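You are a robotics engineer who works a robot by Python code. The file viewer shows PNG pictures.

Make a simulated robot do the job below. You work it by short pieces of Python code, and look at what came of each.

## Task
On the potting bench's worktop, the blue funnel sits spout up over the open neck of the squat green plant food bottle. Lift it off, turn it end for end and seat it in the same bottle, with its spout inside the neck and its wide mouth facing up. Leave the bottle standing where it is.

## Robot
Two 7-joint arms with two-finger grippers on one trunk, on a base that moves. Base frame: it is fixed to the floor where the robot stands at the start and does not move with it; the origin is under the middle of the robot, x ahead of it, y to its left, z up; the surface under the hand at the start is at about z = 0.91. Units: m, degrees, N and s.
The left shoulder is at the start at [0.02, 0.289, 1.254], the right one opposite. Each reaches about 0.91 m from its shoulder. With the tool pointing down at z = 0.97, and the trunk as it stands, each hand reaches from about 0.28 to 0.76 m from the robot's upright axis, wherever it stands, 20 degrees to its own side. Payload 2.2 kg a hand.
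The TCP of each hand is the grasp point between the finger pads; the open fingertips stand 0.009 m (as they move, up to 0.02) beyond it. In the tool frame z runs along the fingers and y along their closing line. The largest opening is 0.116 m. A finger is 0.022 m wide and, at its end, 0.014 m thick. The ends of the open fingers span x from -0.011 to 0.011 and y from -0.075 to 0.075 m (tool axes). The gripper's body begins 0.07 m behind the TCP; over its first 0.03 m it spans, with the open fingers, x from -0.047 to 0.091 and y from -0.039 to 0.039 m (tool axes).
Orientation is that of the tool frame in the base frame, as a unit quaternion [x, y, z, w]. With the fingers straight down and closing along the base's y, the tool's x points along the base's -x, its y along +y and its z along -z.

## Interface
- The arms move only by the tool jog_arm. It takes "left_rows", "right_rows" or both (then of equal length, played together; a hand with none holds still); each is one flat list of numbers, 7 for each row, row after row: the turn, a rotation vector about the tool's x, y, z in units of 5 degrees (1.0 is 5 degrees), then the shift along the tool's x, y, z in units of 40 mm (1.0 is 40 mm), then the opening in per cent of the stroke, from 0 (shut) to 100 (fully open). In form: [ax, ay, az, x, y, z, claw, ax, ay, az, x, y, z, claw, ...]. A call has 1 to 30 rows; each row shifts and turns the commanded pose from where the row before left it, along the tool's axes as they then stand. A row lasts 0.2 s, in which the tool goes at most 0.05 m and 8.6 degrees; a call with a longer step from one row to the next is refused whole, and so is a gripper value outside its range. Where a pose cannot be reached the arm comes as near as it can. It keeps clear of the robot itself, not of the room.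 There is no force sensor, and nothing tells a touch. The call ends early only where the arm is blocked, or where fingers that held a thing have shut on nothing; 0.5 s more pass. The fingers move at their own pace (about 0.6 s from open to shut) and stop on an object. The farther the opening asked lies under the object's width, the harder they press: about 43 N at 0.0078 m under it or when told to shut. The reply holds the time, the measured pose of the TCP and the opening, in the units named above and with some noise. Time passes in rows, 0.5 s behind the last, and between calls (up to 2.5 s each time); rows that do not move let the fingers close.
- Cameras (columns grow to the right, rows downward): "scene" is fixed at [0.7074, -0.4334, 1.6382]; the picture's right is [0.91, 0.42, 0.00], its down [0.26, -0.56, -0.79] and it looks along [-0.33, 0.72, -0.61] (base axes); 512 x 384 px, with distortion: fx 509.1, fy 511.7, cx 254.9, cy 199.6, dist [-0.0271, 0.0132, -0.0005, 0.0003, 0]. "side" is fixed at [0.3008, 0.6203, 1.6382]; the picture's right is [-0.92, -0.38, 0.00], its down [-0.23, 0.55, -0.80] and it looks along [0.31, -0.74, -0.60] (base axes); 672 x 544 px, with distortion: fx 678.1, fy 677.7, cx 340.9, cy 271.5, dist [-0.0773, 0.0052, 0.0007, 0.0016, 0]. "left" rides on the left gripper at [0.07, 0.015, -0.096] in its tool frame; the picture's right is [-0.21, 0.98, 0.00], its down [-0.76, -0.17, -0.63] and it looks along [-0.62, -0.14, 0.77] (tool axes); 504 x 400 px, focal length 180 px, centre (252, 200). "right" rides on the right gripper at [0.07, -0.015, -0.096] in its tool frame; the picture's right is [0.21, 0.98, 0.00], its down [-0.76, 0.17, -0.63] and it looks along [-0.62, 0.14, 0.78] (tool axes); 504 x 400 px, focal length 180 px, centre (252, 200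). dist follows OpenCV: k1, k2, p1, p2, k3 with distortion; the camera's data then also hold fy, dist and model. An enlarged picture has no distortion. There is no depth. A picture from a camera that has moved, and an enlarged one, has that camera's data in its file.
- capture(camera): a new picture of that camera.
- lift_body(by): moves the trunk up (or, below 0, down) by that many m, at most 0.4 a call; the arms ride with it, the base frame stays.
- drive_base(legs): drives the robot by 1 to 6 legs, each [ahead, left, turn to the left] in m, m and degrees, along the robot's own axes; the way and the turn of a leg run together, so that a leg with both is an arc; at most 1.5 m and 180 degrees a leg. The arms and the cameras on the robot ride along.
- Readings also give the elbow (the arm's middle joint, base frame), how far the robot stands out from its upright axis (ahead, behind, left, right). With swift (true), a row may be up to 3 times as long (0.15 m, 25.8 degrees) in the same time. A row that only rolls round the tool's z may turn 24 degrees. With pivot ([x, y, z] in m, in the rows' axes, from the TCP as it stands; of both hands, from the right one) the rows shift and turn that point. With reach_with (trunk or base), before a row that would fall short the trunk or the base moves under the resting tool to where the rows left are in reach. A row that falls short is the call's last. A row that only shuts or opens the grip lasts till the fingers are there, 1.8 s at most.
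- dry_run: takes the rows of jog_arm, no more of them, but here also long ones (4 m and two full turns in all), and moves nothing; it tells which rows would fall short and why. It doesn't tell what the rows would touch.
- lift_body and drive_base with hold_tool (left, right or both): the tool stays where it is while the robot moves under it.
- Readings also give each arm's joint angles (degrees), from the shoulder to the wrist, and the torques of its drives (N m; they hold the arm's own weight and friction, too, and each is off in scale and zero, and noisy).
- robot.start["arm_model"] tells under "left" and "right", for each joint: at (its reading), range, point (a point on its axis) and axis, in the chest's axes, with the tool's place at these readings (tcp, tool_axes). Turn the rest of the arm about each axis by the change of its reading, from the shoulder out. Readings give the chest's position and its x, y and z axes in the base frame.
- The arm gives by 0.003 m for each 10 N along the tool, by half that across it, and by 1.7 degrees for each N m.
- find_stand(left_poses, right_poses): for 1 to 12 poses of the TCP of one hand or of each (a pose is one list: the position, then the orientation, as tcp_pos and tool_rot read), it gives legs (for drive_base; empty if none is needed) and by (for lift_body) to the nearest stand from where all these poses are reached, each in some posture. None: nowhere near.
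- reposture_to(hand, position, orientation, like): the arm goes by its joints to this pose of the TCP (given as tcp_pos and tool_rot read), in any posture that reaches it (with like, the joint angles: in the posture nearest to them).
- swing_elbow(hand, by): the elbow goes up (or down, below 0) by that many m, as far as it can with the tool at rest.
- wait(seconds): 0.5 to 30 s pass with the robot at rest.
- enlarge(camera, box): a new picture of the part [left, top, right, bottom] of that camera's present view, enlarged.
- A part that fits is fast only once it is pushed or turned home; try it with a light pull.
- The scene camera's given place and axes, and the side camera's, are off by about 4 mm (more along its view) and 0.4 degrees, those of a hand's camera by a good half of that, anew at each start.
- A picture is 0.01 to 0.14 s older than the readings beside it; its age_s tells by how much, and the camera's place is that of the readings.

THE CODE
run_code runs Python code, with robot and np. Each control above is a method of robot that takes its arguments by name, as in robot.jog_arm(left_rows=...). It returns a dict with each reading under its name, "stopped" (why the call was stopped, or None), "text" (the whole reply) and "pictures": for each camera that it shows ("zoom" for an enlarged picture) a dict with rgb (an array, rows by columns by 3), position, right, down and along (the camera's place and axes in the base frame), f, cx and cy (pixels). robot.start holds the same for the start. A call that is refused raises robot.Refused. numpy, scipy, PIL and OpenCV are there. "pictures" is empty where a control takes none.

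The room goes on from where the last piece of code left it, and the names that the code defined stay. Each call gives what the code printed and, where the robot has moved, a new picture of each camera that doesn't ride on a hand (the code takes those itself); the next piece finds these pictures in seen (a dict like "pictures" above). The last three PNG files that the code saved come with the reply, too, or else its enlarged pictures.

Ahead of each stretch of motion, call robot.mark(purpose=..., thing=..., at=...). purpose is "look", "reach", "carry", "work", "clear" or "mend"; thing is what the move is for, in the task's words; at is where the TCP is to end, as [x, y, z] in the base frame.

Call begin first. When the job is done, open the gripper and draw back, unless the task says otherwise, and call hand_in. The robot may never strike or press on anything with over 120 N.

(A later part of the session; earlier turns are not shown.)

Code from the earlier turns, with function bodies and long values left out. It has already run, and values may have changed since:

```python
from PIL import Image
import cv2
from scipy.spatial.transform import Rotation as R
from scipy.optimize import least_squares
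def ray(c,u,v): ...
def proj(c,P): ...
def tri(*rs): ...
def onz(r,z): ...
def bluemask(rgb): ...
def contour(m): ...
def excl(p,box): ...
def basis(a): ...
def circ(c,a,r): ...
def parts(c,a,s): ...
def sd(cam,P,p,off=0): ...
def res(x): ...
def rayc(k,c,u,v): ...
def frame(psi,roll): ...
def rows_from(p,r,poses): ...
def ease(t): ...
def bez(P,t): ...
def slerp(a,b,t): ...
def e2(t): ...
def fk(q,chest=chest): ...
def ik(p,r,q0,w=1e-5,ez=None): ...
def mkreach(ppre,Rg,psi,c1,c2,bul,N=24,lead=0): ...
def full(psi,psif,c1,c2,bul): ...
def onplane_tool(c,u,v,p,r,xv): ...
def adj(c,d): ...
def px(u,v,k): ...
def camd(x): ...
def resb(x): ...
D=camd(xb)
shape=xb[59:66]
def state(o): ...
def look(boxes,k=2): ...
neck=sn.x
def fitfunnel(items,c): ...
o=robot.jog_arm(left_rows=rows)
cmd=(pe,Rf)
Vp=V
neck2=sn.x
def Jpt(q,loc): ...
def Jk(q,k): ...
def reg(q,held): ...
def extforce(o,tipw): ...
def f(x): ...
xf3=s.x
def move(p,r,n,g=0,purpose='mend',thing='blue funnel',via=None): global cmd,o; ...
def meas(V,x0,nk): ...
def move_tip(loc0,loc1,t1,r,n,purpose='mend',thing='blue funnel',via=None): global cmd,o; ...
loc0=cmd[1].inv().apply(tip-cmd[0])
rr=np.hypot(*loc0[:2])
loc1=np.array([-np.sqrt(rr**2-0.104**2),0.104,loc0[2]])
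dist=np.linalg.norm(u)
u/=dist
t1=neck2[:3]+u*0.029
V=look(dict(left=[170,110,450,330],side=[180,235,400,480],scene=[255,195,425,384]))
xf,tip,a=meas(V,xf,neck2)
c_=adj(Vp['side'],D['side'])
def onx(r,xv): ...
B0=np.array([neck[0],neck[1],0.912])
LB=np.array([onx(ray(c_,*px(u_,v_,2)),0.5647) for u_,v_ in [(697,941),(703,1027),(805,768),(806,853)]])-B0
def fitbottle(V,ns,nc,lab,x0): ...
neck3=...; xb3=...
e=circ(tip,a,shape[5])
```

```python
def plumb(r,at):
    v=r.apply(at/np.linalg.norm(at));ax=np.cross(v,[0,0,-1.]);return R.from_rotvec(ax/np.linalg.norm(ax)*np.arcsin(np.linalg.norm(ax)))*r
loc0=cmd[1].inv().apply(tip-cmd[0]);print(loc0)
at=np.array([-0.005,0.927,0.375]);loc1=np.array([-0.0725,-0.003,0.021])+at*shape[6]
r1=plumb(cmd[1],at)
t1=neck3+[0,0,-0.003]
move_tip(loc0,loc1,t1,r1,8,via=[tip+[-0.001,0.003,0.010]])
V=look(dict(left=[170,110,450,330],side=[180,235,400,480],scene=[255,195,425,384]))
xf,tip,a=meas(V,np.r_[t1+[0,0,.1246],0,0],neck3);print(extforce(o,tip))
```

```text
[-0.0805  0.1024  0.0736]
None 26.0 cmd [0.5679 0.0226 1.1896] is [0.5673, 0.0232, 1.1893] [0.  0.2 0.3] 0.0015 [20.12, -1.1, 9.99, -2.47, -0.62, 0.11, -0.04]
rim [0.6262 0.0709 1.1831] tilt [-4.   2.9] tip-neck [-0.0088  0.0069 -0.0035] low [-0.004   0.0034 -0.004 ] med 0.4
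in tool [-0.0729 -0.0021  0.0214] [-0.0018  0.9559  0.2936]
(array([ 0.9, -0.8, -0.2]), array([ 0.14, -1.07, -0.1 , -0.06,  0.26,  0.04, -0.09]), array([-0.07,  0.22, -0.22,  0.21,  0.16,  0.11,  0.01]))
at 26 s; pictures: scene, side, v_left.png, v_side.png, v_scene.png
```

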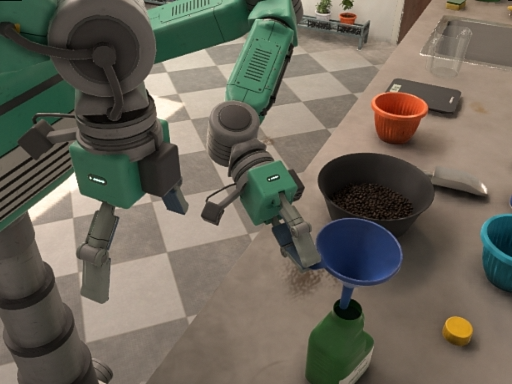

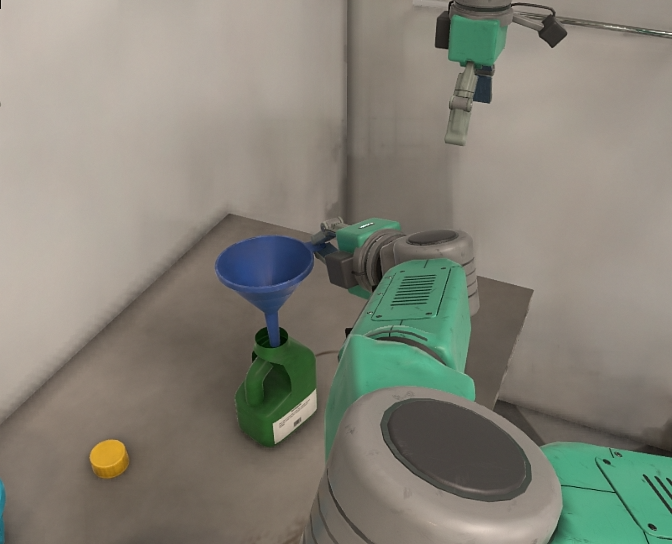

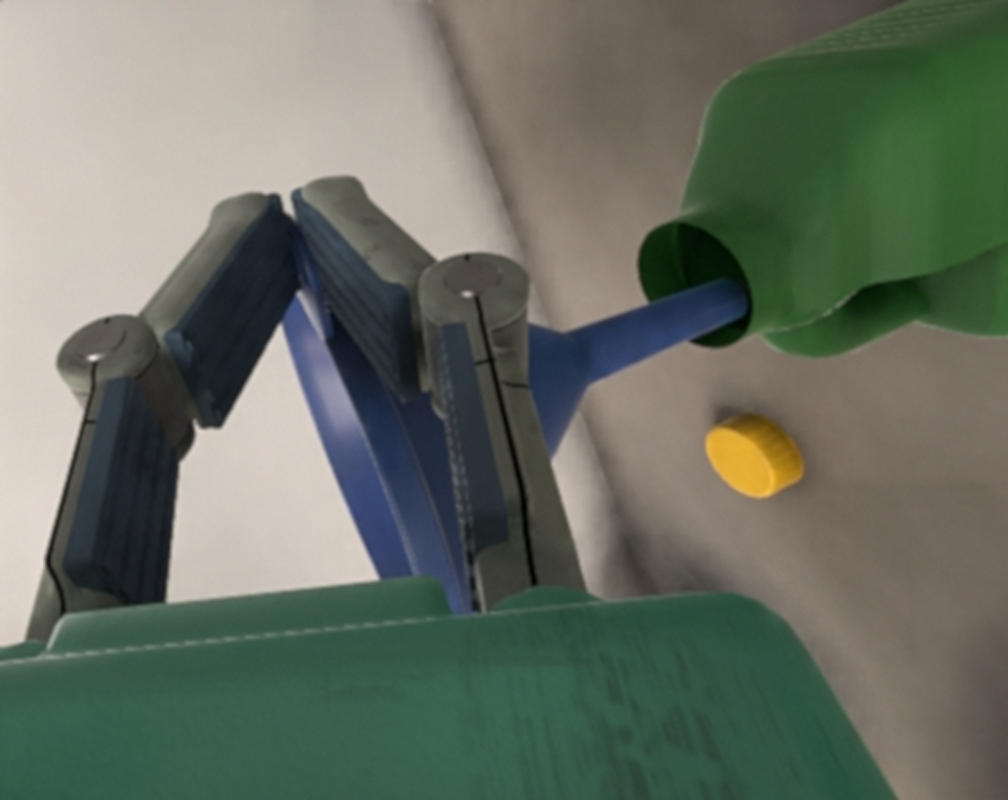

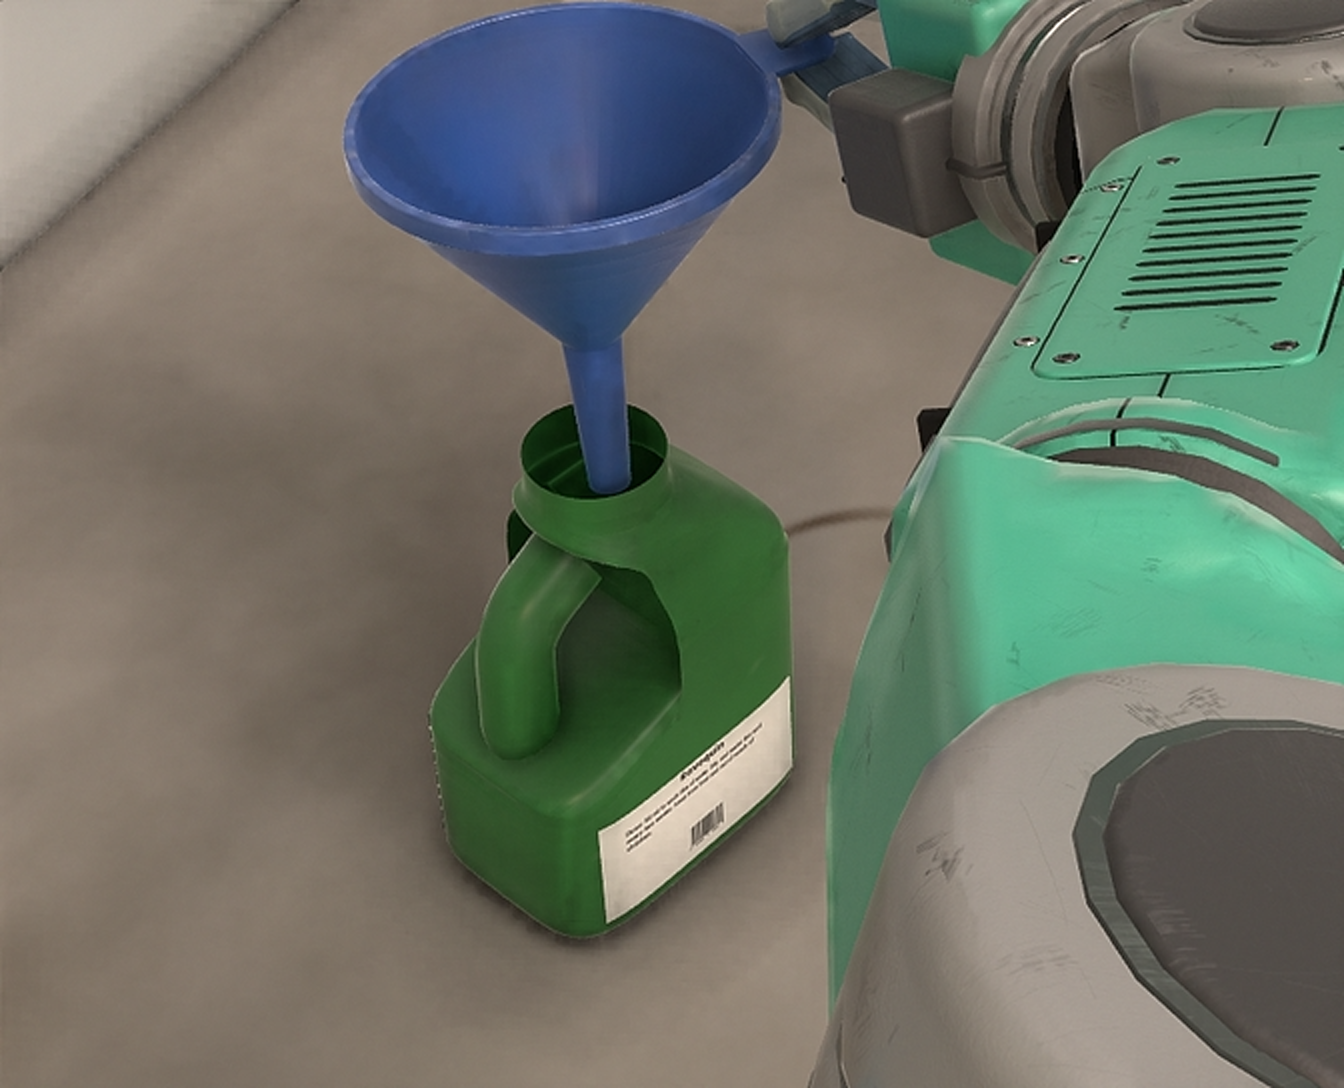

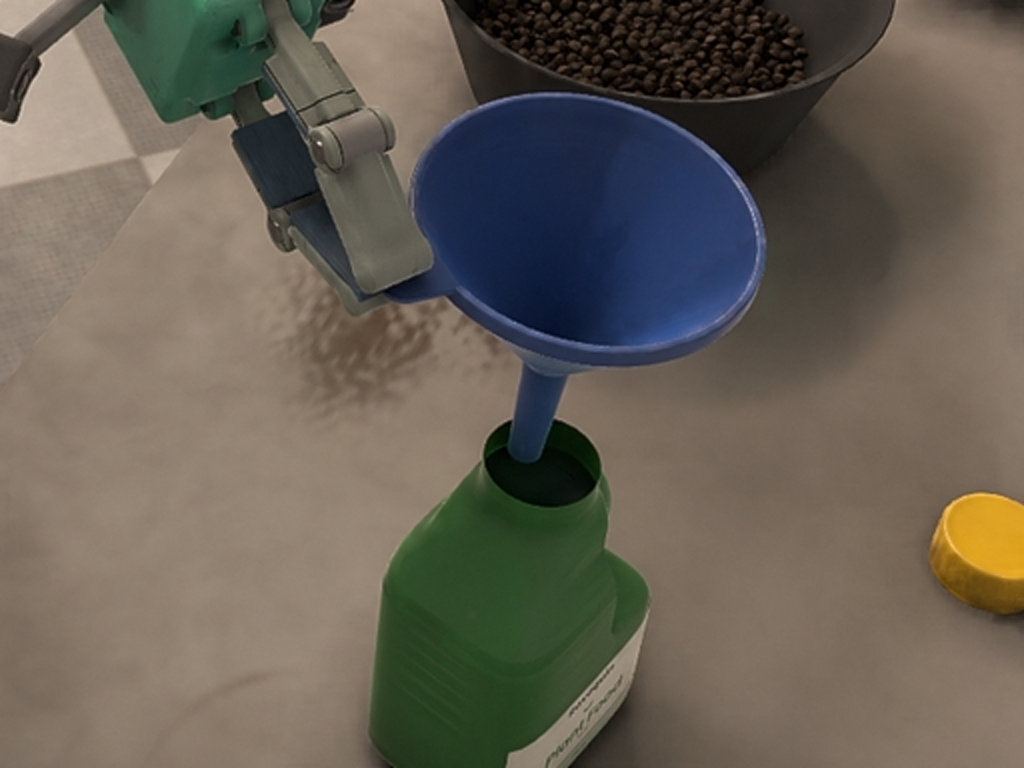

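```python
loc0=cmd[1].inv().apply(xf[:3]-cmd[0]);loc1=np.array([-0.0729,-0.0005,0.0216])
move_tip(loc0,loc1,neck3+[-0.001,0,0.1246-0.005],frame(-27,-180),7)
def look2(k=2): return look(dict(left=[170,110,450,330],side=[190,225,400,475],scene=[255,195,425,384]),k)
V=look2()
xf,tip,a=meas(V,np.r_[neck3+[0,0,.12],0,0],neck3);print(extforce(o,tip))
```

```text
None 28.0 cmd [0.5729 0.0151 1.1816] is [0.5712, 0.0148, 1.1814] [-0.   0.3 -0. ] 0.0014 [20.59, 0.17, 10.31, 0.37, -1.09, 0.38, -0.03]
rim [0.6236 0.0695 1.1829] tilt [ 4.7 -2.5] tip-neck [ 0.0076 -0.006  -0.0037] low [ 0.0025 -0.0033 -0.0042] med 0.4
in tool [-0.0727 -0.0015  0.0215] [0.0005 0.9957 0.0926]
(array([ 1.3, -0.6, -0.4]), array([ 0.22,  0.1 , -0.08,  0.33,  0.12, -0.03, -0.09]), array([-0.03,  0.07, -0.05,  0.34,  0.09,  0.06, -0.02]))
at 28 s; pictures: scene, side, v_left.png, v_side.png, v_scene.png
```

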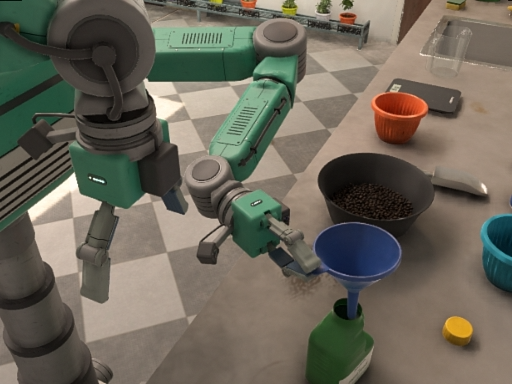

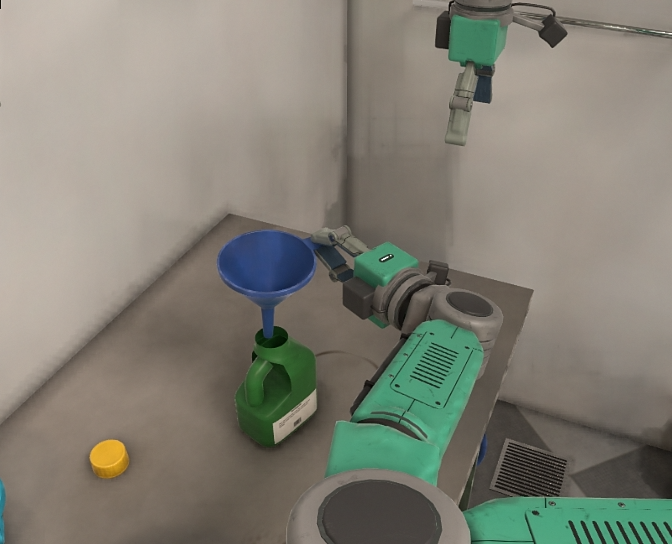

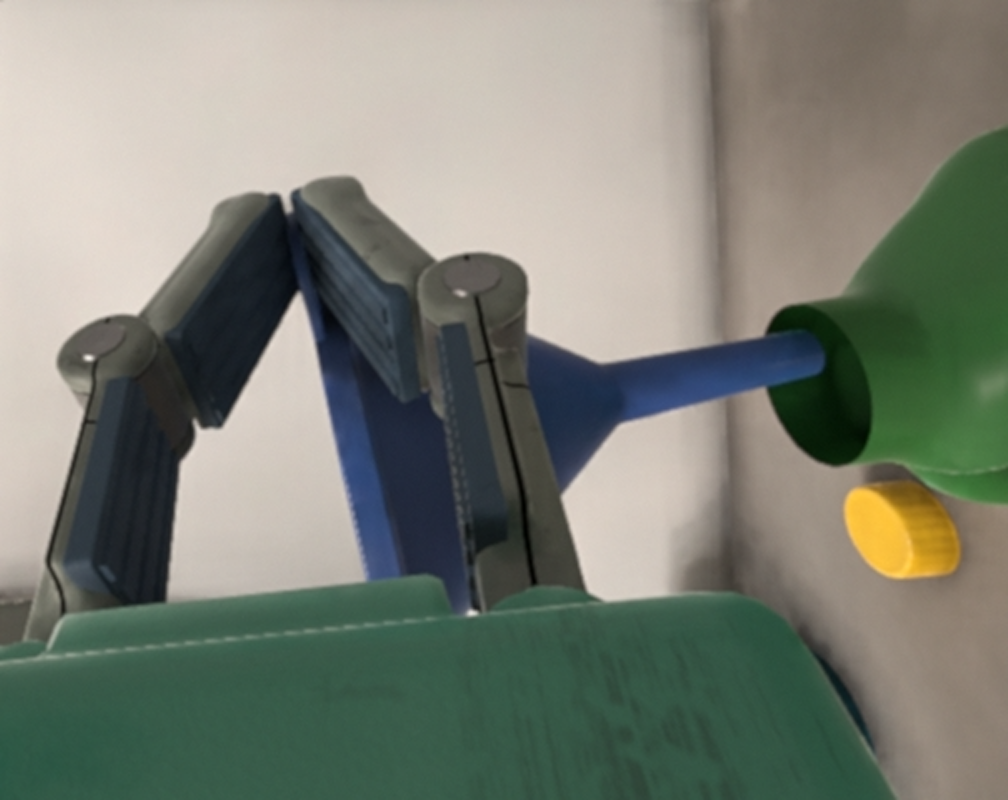

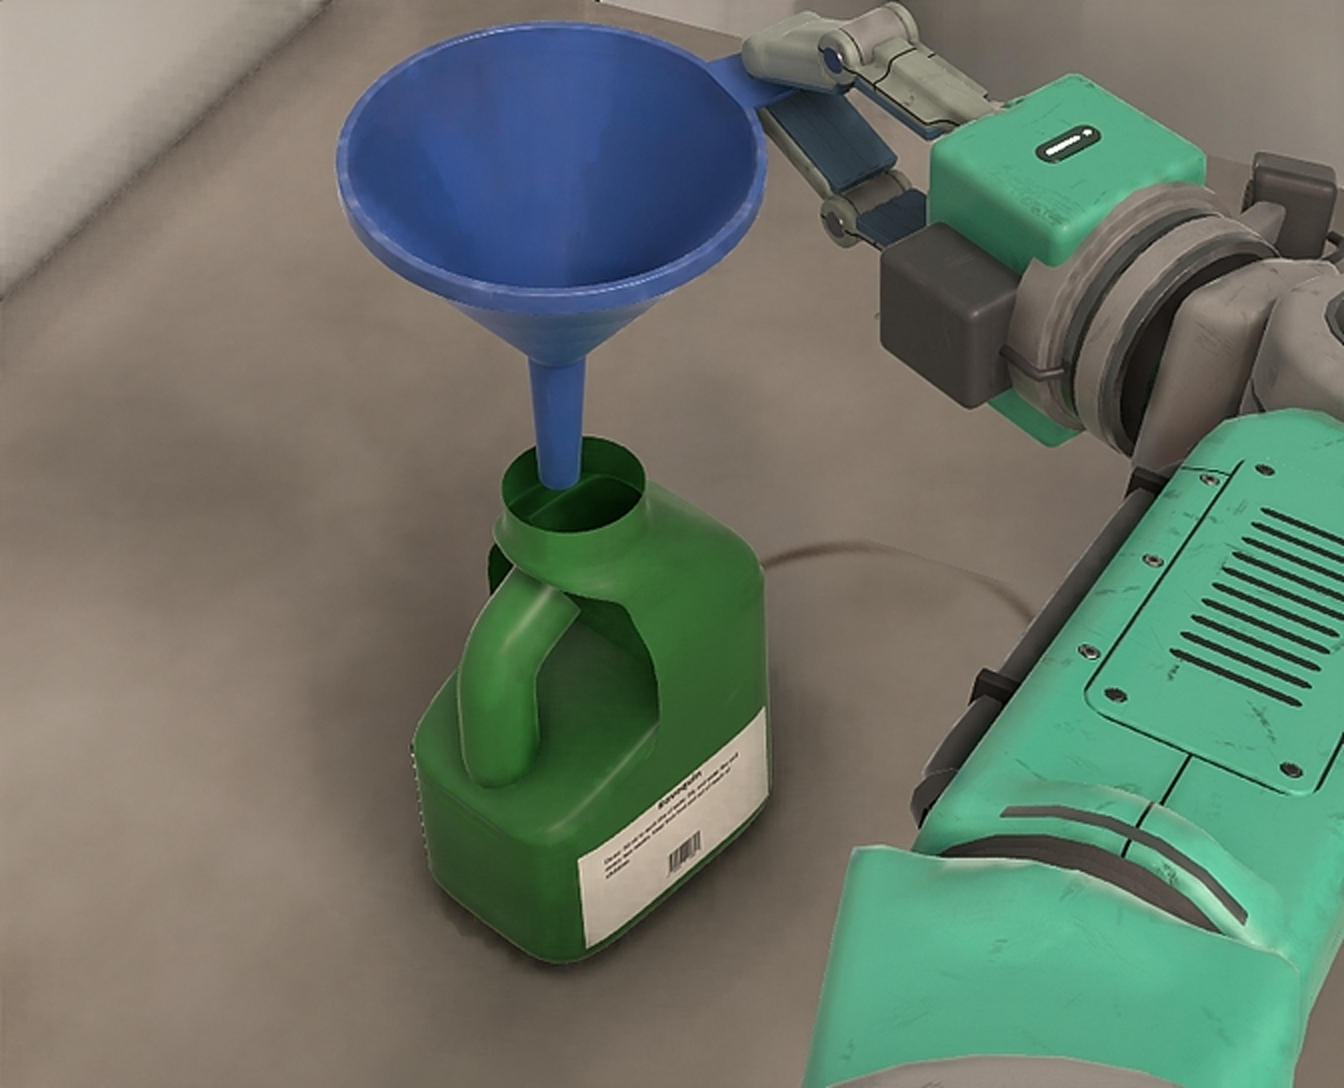

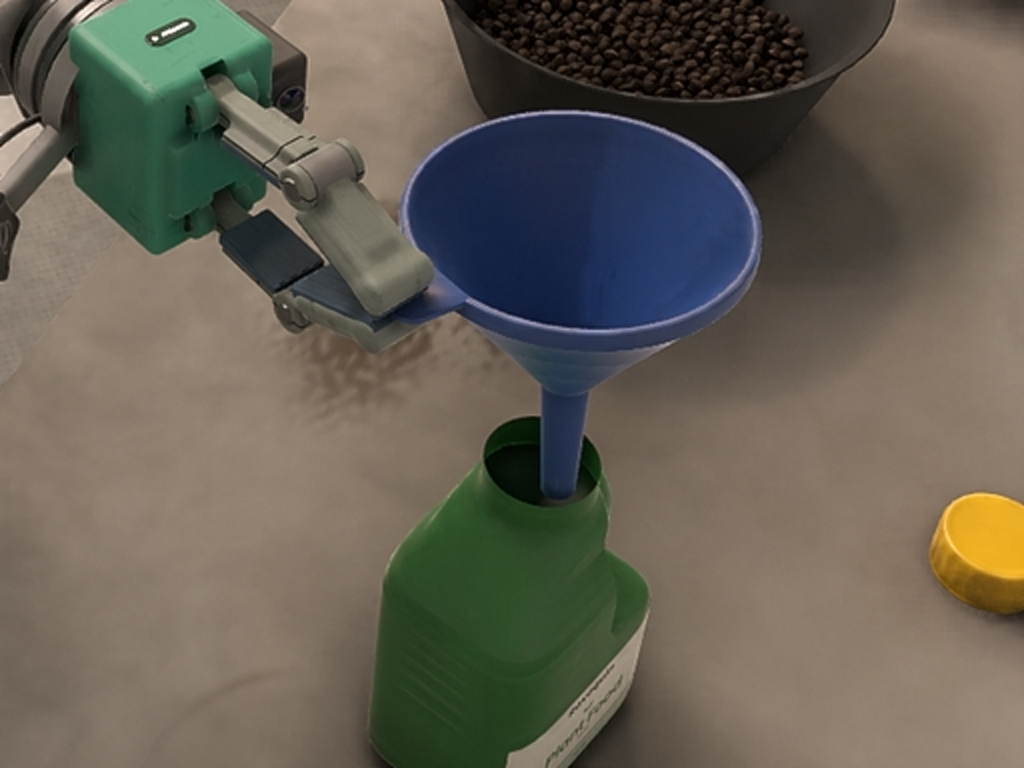

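```python
neck3,xb3=fitbottle(V,[(501,487),(520,451),(595,436),(646,482),(628,516),(575,532),(522,519)],[(483,456),(495,430),(530,417),(602,465),(588,497),(550,507),(505,491)],[(578,858),(586,947),(765,706),(767,797)],xb3)
neck3[2]=1.063
def aim(t1,n,via=None,**k):
    loc=cmd[1].inv().apply(tip-cmd[0]);r1=plumb(cmd[1],cmd[1].inv().apply(a))
    move_tip(loc,loc,t1,r1,n,via=via,**k)
def probe(dx,dy,depth=0.0132,up=0.006,n1=4,n2=4):
    global cmd,o,V,xf,tip,a
    p,b=cmd;r1=plumb(b,ATOOL);t0=p+b.apply(LOC);tA=neck3+[dx,dy,-up];tB=neck3+[dx,dy,-depth];path=[]
    for i in range(1,n1+1):
        s_=e2(i/n1);rr=slerp(b,r1,s_);path.append((bez([t0,np.r_[t0[:2],tA[2]+.001],np.r_[t0[:2],tA[2]+.001],tA],s_)-rr.apply(LOC),rr,0))
    for i in range(1,n2+1): path.append((tA+(tB-tA)*i/n2-r1.apply(LOC),r1,0))
    robot.mark(purpose='mend',thing='blue funnel',at=[float(v) for v in path[-1][0]])
    o=robot.jog_arm(left_rows=rows_from(p,b,path));cmd=(path[-1][0],r1)
    print(o['stopped'],o['time'],'cmd',cmd[0],'is',o['left_tcp_pos'],np.degrees((r1.inv()*state(o)[1]).as_rotvec()).round(1),o['left_width'],o['left_joint torques'])
    V=look2();xf,tip,a=meas(V,np.r_[tB+[0,0,.1246],0,0],neck3);print(extforce(o,tip))
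LOC=cmd[1].inv().apply(tip-cmd[0]);ATOOL=cmd[1].inv().apply(a)
probe(-0.002,0.0)
```

```text
base-orig [ 0.0291 -0.0114 -0.0001] rot [  0.4  -0.2 -16.7] neck [0.626  0.0697 1.0629] res 1.6
None 30.1 cmd [0.5732 0.0152 1.1749] is [0.5707, 0.0133, 1.1764] [0.3 0.3 0.6] 0.0014 [16.12, -0.2, 7.76, -0.2, 0.51, 0.33, 0.2]
rim [0.6236 0.0672 1.1779] tilt [0.5 1.4] tip-neck [-0.0014  0.0006 -0.0097] low [-0.0032 -0.005  -0.0098] med 0.45
in tool [-0.0722 -0.0025  0.0221] [-0.0132  0.9964  0.0831]
(array([ 1.9, -2.5,  5.3]), array([-4.3 , -0.32, -2.62,  0.13,  1.71, -0.03,  0.15]), array([-3.57,  0.88, -3.23,  0.47,  1.62,  0.07,  0.25]))
at 30 s; pictures: scene, side, v_left.png, v_side.png, v_scene.png
```

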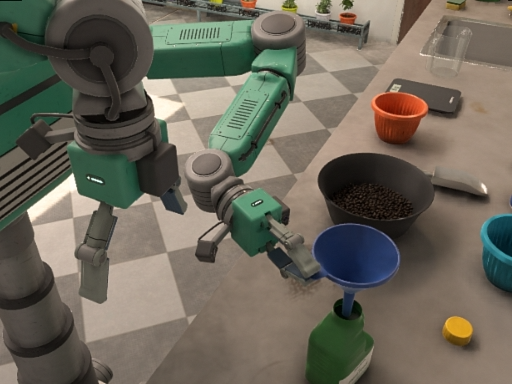

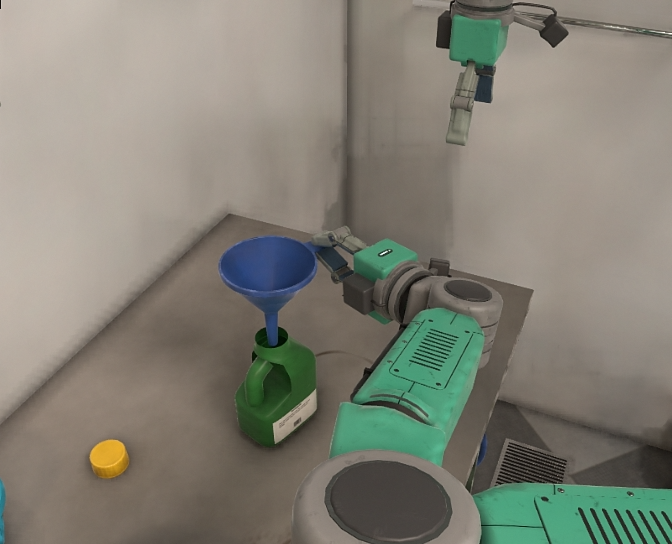

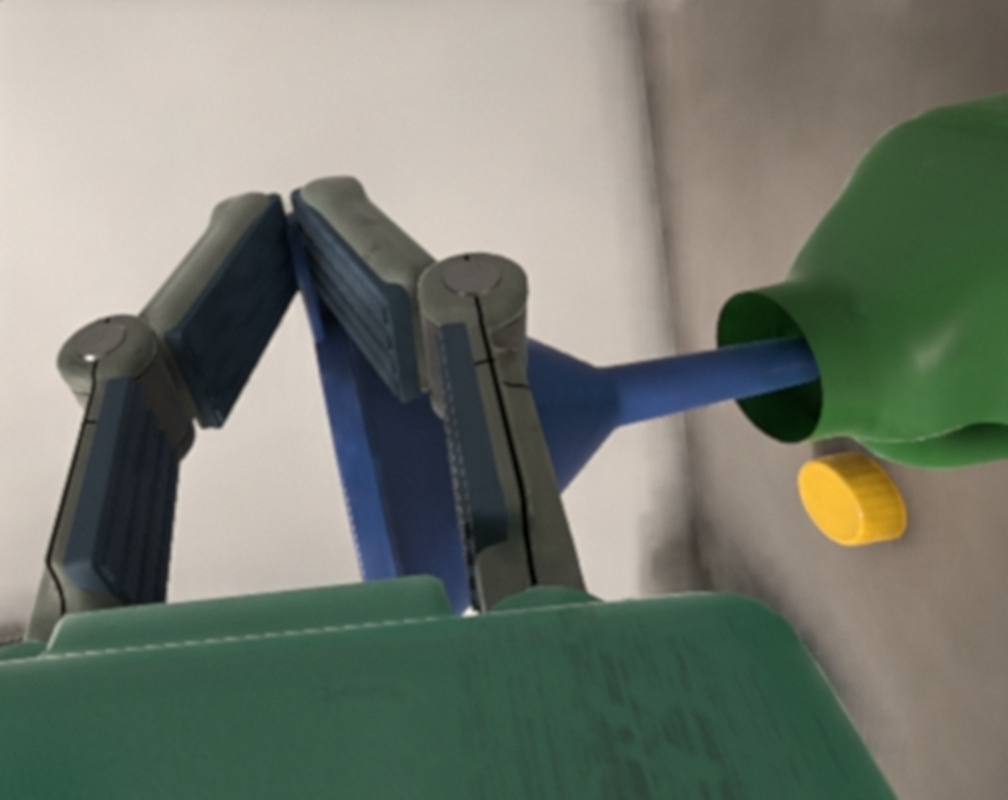

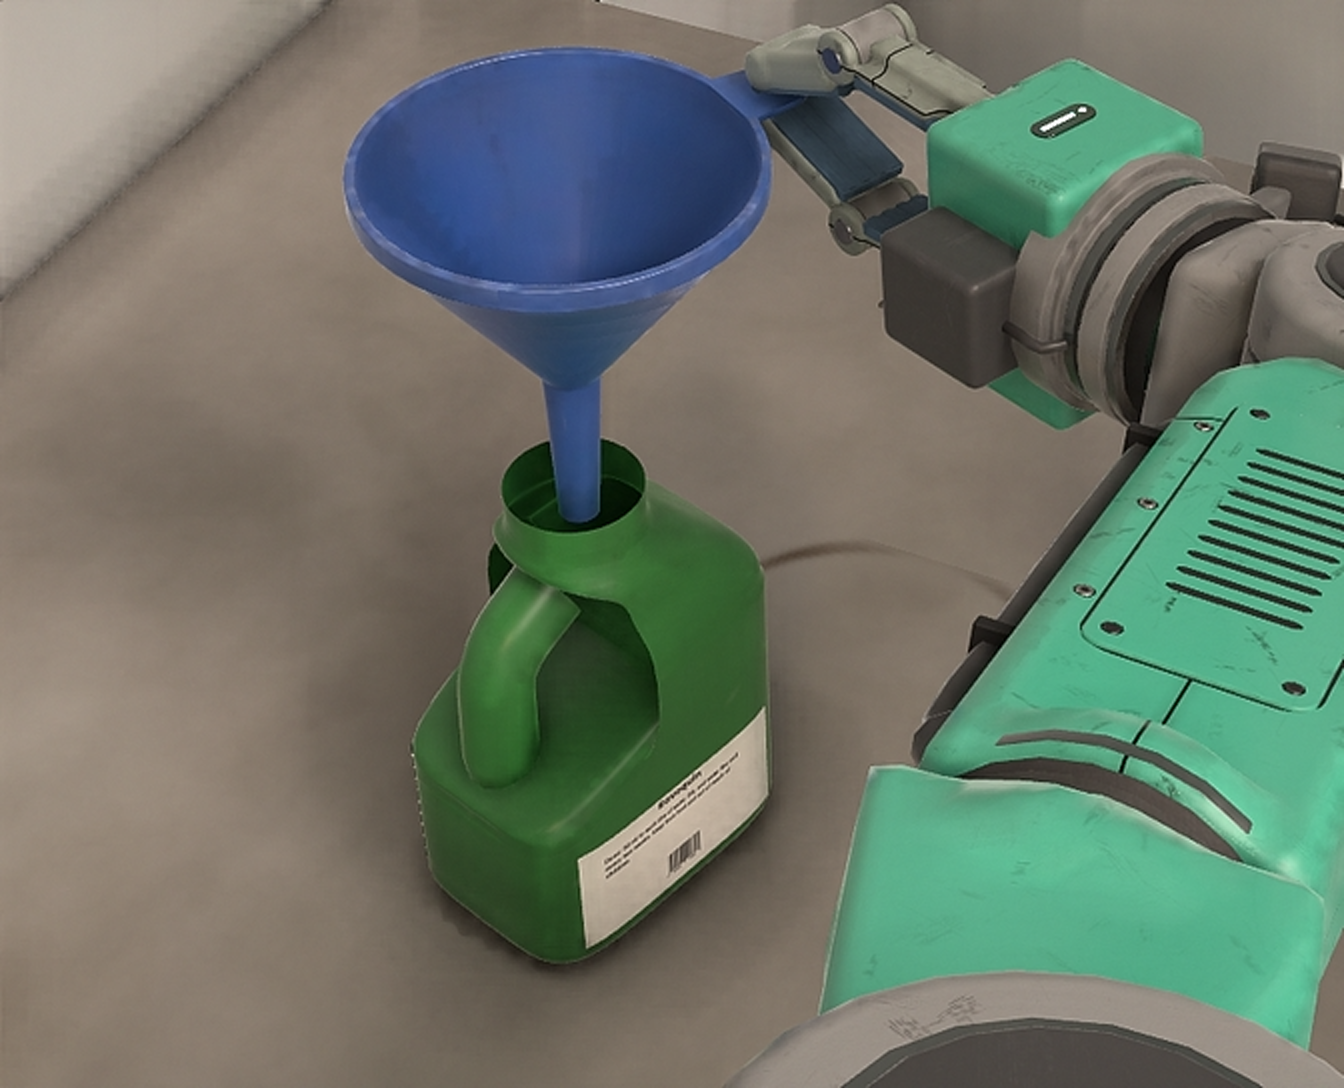

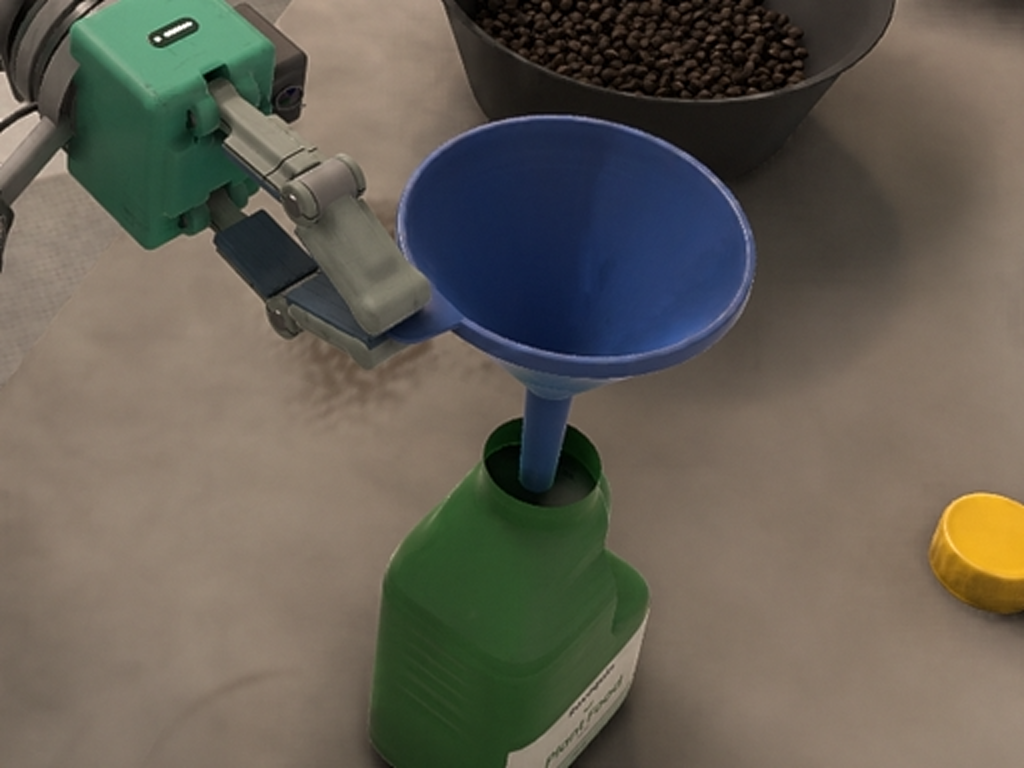

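```python
def look2(k=2):
    out={c:robot.enlarge(camera=c,box=b)['pictures']['zoom'] for c,b in dict(side=[190,225,400,475],scene=[255,195,425,384]).items()}
    Image.fromarray(np.hstack([out['side']['rgb'],cv2.resize(out['scene']['rgb'],(725,544))])).save('both.png');return out
probe(-0.0095,0.001)
```

```text
None 32.1 cmd [0.5657 0.0162 1.1749] is [0.5628, 0.014, 1.1762] [0.3 0.3 0.5] 0.0014 [16.69, 1.38, 7.27, -0.22, 0.1, 0.29, 0.25]
rim [0.6162 0.069  1.1777] tilt [0.3 1.1] tip-neck [-0.0092  0.0017 -0.0098] low [-0.0106 -0.004  -0.0099] med 0.47
in tool [-0.0734 -0.0028  0.022 ] [-0.0103  0.9965  0.083 ]
(array([-0.1, -1.5,  5.3]), array([-3.49,  1.26, -3.01,  0.08,  1.31, -0.08,  0.2 ]), array([-3.14,  0.73, -2.86, -0.1 ,  1.32, -0.01,  0.24]))
at 32 s; pictures: scene, side, both.png
```

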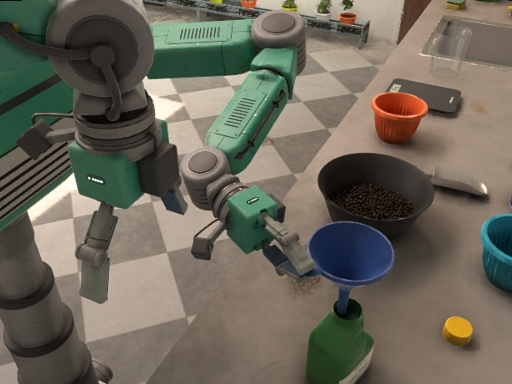

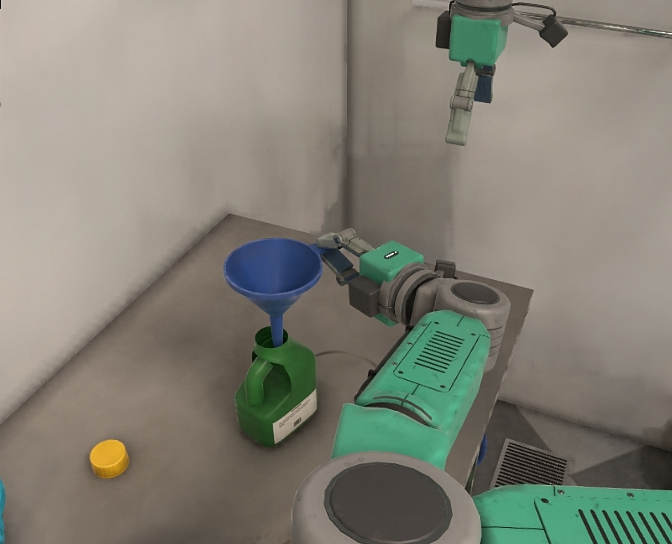

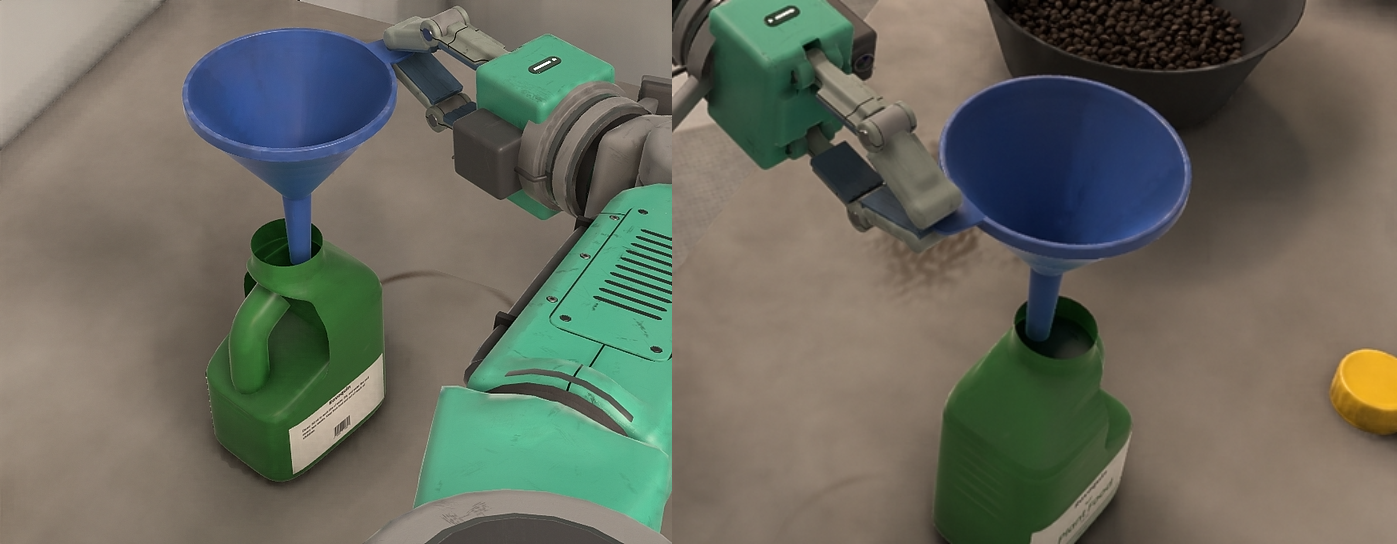

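```python
def rframe(head,pitch):
    h,p=np.radians([head,pitch]);z=np.array([np.cos(h)*np.cos(p),np.sin(h)*np.cos(p),-np.sin(p)]);y=np.array([-np.sin(h),np.cos(h),0]);return R.from_matrix(np.c_[np.cross(y,z),y,z])
# bottle yaw at the start, from its base edges
c_=adj(Vp['side'],D['side'])
E=[onz(ray(c_,*px(u_,v_,2)),0.913) for u_,v_ in [(560,1018),(650,1046),(710,1024),(795,885)]];print(E)
pr0=np.array(o['right_tcp_pos']);pr0=np.array([0.4506,-0.1475,1.3038]);rr0=R.from_quat([0.001,1,0,-0.001])
yaw=np.degrees(xb3[5]);Bn=np.r_[xb3[:2],0.912]
gl=np.array([0,-0.018,0.060])
Rb=rframe(90+yaw,38);pb=Bn+R.from_euler('z',yaw,degrees=True).apply(gl)
Re=rframe(90,38);pe_=B0+gl
ppb=pb+Rb.apply([0,0,-0.075]);print(pb,pe_,ppb)
N=22
rp=[(bez([pr0,[0.52,-0.19,1.22],[0.57,-0.14,1.06],ppb],e2(i/N)),slerp(rr0,Rb,e2(i/N)),100) for i in range(1,N+1)]
t=rp+[(pb,Rb,100),(pe_,Re,53),(pe_+Re.apply([0,0,-0.08]),Re,100),(pe_+[-0.02,-0.2,0.10],Re,100)]
print(robot.dry_run(right_rows=rows_from(pr0,rr0,t))['text'])
box=np.array([[a_,b_,c] for a_ in (-.047,.091) for b_ in (-.045,.045) for c in (-.07,-.12)]+[[a_,b_,c] for a_ in (-.06,.06) for b_ in (-.06,.06) for c in (-.16,-.26)]+[[a_,b_,.02] for a_ in (-.011,.011) for b_ in (-.075,.075)])
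PR=np.vstack([p+r.apply(box) for p,r,g in t]);print('lowest',PR[:,2].min())
lt=np.r_[neck[:2],1.063+0.015]-cmd[1].apply(LOC)
PL=np.vstack([cmd[0]+cmd[1].apply(box),lt+cmd[1].apply(box)]);print('hands apart',np.linalg.norm(PR[:,None]-PL[None],axis=2).min())
```

```text
[array([0.6118, 0.133 , 0.913 ]), array([0.5795, 0.1318, 0.913 ]), array([0.5651, 0.1164, 0.913 ]), array([0.5629, 0.0519, 0.913 ])]
[0.6216 0.0533 0.972 ] [0.5977 0.064  0.972 ] [ 0.6047 -0.0033  1.0182]
every row is in reach
lowest 0.9433873246945843
hands apart 0.020160175556444993
at 32 s; pictures: scene, side
```

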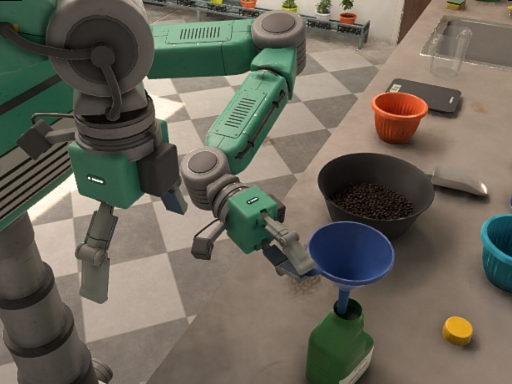

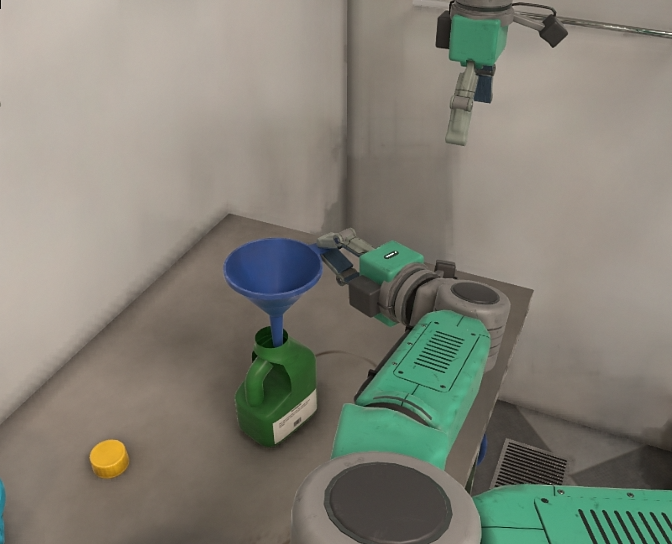

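```python
def handpts(w):
    g=lambda a,b,n:np.linspace(a,b,n)
    P=[[a_,b_,c] for a_ in g(-.05,.1,6) for b_ in g(-.042,.042,3) for c in g(-.07,-.13,3)]
    P+=[[.06*np.cos(t),.06*np.sin(t),c] for t in g(0,6.28,9) for c in g(-.15,-.27,4)]
    P+=[[a_,b_,c] for a_ in (-.012,.012) for b_ in (-w,w) for c in g(-.05,.02,3)]
    return np.array(P)
HR=handpts(.075);HL=handpts(.04)
Rb=rframe(90+yaw,33);Re=rframe(90,33);ppb=pb+Rb.apply([0,0,-0.075])
rp=[(bez([pr0,[0.50,-0.25,1.2],[0.57,-0.19,1.03],ppb],e2(i/N)),slerp(rr0,Rb,e2(min(1,i/(N-3)))),100) for i in range(1,N+1)]
t=rp+[(pb,Rb,100),(pe_,Re,53),(pe_+Re.apply([0,0,-0.08]),Re,100),(pe_+[-0.02,-0.2,0.08],Re,100)]
print(robot.dry_run(right_rows=rows_from(pr0,rr0,t))['text'])
PL=np.vstack([cmd[0]+cmd[1].apply(HL),lt+cmd[1].apply(HL)])
print([round(float(np.linalg.norm((p+r.apply(HR))[:,None]-PL[None],axis=2).min()),3) for p,r,g in t]);print(min((p+r.apply(HR))[:,2].min() for p,r,g in t))
A=np.array(rows_from(pr0,rr0,rp)).reshape(-1,7);print((np.linalg.norm(A[:,:3],axis=1)*5).max())
```

```text
every row is in reach
[0.055, 0.059, 0.064, 0.065, 0.068, 0.074, 0.081, 0.084, 0.087, 0.089, 0.087, 0.088, 0.091, 0.092, 0.095, 0.096, 0.097, 0.097, 0.084, 0.07, 0.058, 0.051, 0.049, 0.046, 0.053, 0.124]
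0.9262576756565095
5.951094549498093
at 32 s; pictures: scene, side
```

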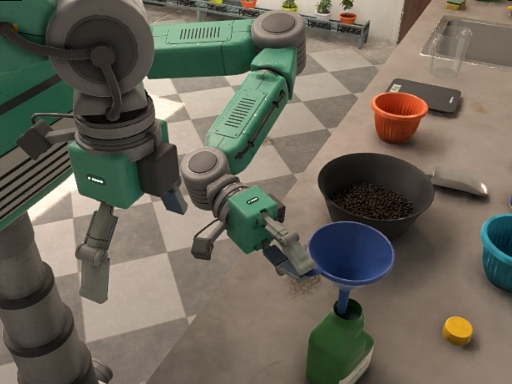

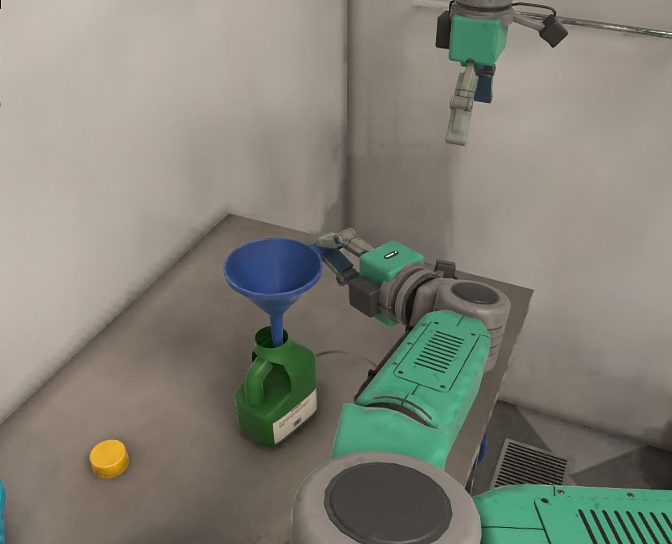

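```python
up=np.array([0,0,0.004]);pb=pb+up;pe_=pe_+up;ppb=ppb+up
N=20
rp=[(bez([pr0,[0.50,-0.25,1.2],[0.57,-0.19,1.04],ppb],e2(i/N)),slerp(rr0,Rb,e2(min(1,i/(N-3)))),100) for i in range(1,N+1)]
rp+=[(ppb+(pb-ppb)*s_,Rb,100) for s_ in (.22,.44,.64,.81,.93,1)]
lt=np.r_[neck[:2],1.063+0.018]-cmd[1].apply(LOC)
lp=[(bez([cmd[0],cmd[0]+[0,0,.028],cmd[0]+[0,0,.034],lt],e2(min(1,i/10))),cmd[1],0) for i in range(1,len(rp)+1)]
RR=rows_from(pr0,rr0,rp);LR=rows_from(cmd[0],cmd[1],lp)
d=robot.dry_run(left_rows=LR,right_rows=RR);assert 'every row' in d['text'],d['text']
robot.mark(purpose='mend',thing='green plant food bottle',at=[float(v) for v in pb])
o=robot.jog_arm(left_rows=LR,right_rows=RR);cmd=(lt,cmd[1]);print(o['stopped'],o['text']);print(pb,Rb.as_quat())
V=look(dict(right=[100,60,404,300],side=[190,205,420,475],scene=[235,175,425,384]))
xf,tip,a=meas(V,np.r_[neck[:2],1.205,0,0],neck)
```

```text
None time: 38.4
left_tcp_pos: [0.5455, 0.0276, 1.2047]
left_tool_rot: [-0.384, 0.633, -0.574, 0.35]
left_width: 0.0014
left_joint angles: [100.6, 30.9, 74.0, 125.6, 0.8, 65.4, 12.6]
left_joint torques: [18.79, -0.75, 10.38, -0.81, -0.98, 0.42, 0.06]
left_elbow: [0.3454, 0.4505, 1.3083]
right_tcp_pos: [0.6191, 0.0536, 0.9776]
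right_tool_rot: [-0.525, 0.705, 0.285, 0.382]
right_width: 0.1145
right_joint angles: [83.8, 17.0, 73.1, 74.6, -49.5, -18.8, -48.2]
right_joint torques: [24.72, -0.55, 8.51, -0.27, 0.16, 0.71, 0.02]
right_elbow: [0.3746, -0.3647, 1.2094]
left joints allow a turn about the tool's z of: [180.0, -240.0]
right joints allow a turn about the tool's z of: [300.0, -130.0]
trunk travel left (down, up): [-0.398, 0.092]
robot x, y, heading: [-0.0021, -0.0019, 0.2]
stands out: [0.695, 0.275, 0.522, 0.445]
chest position: [0.0054, 0.0004, 1.2542]
chest axes: [[1.0, 0.0, -0.0048], [0.0, 1.0, -0.0004], [0.0048, 0.0004, 1.0]]
[0.6216 0.0533 0.976 ] [-0.5248  0.7049  0.285   0.3827]
rim [0.5991 0.083  1.2045] tilt [-1.1  0.7] tip-neck [-0.0009  0.0024  0.017 ] low [ 0.0041 -0.0007  0.0169] med 0.45
in tool [-0.0738 -0.0017  0.022 ] [0.0005 0.9972 0.0746]
at 38 s; pictures: scene, side, v_right.png, v_side.png, v_scene.png
```

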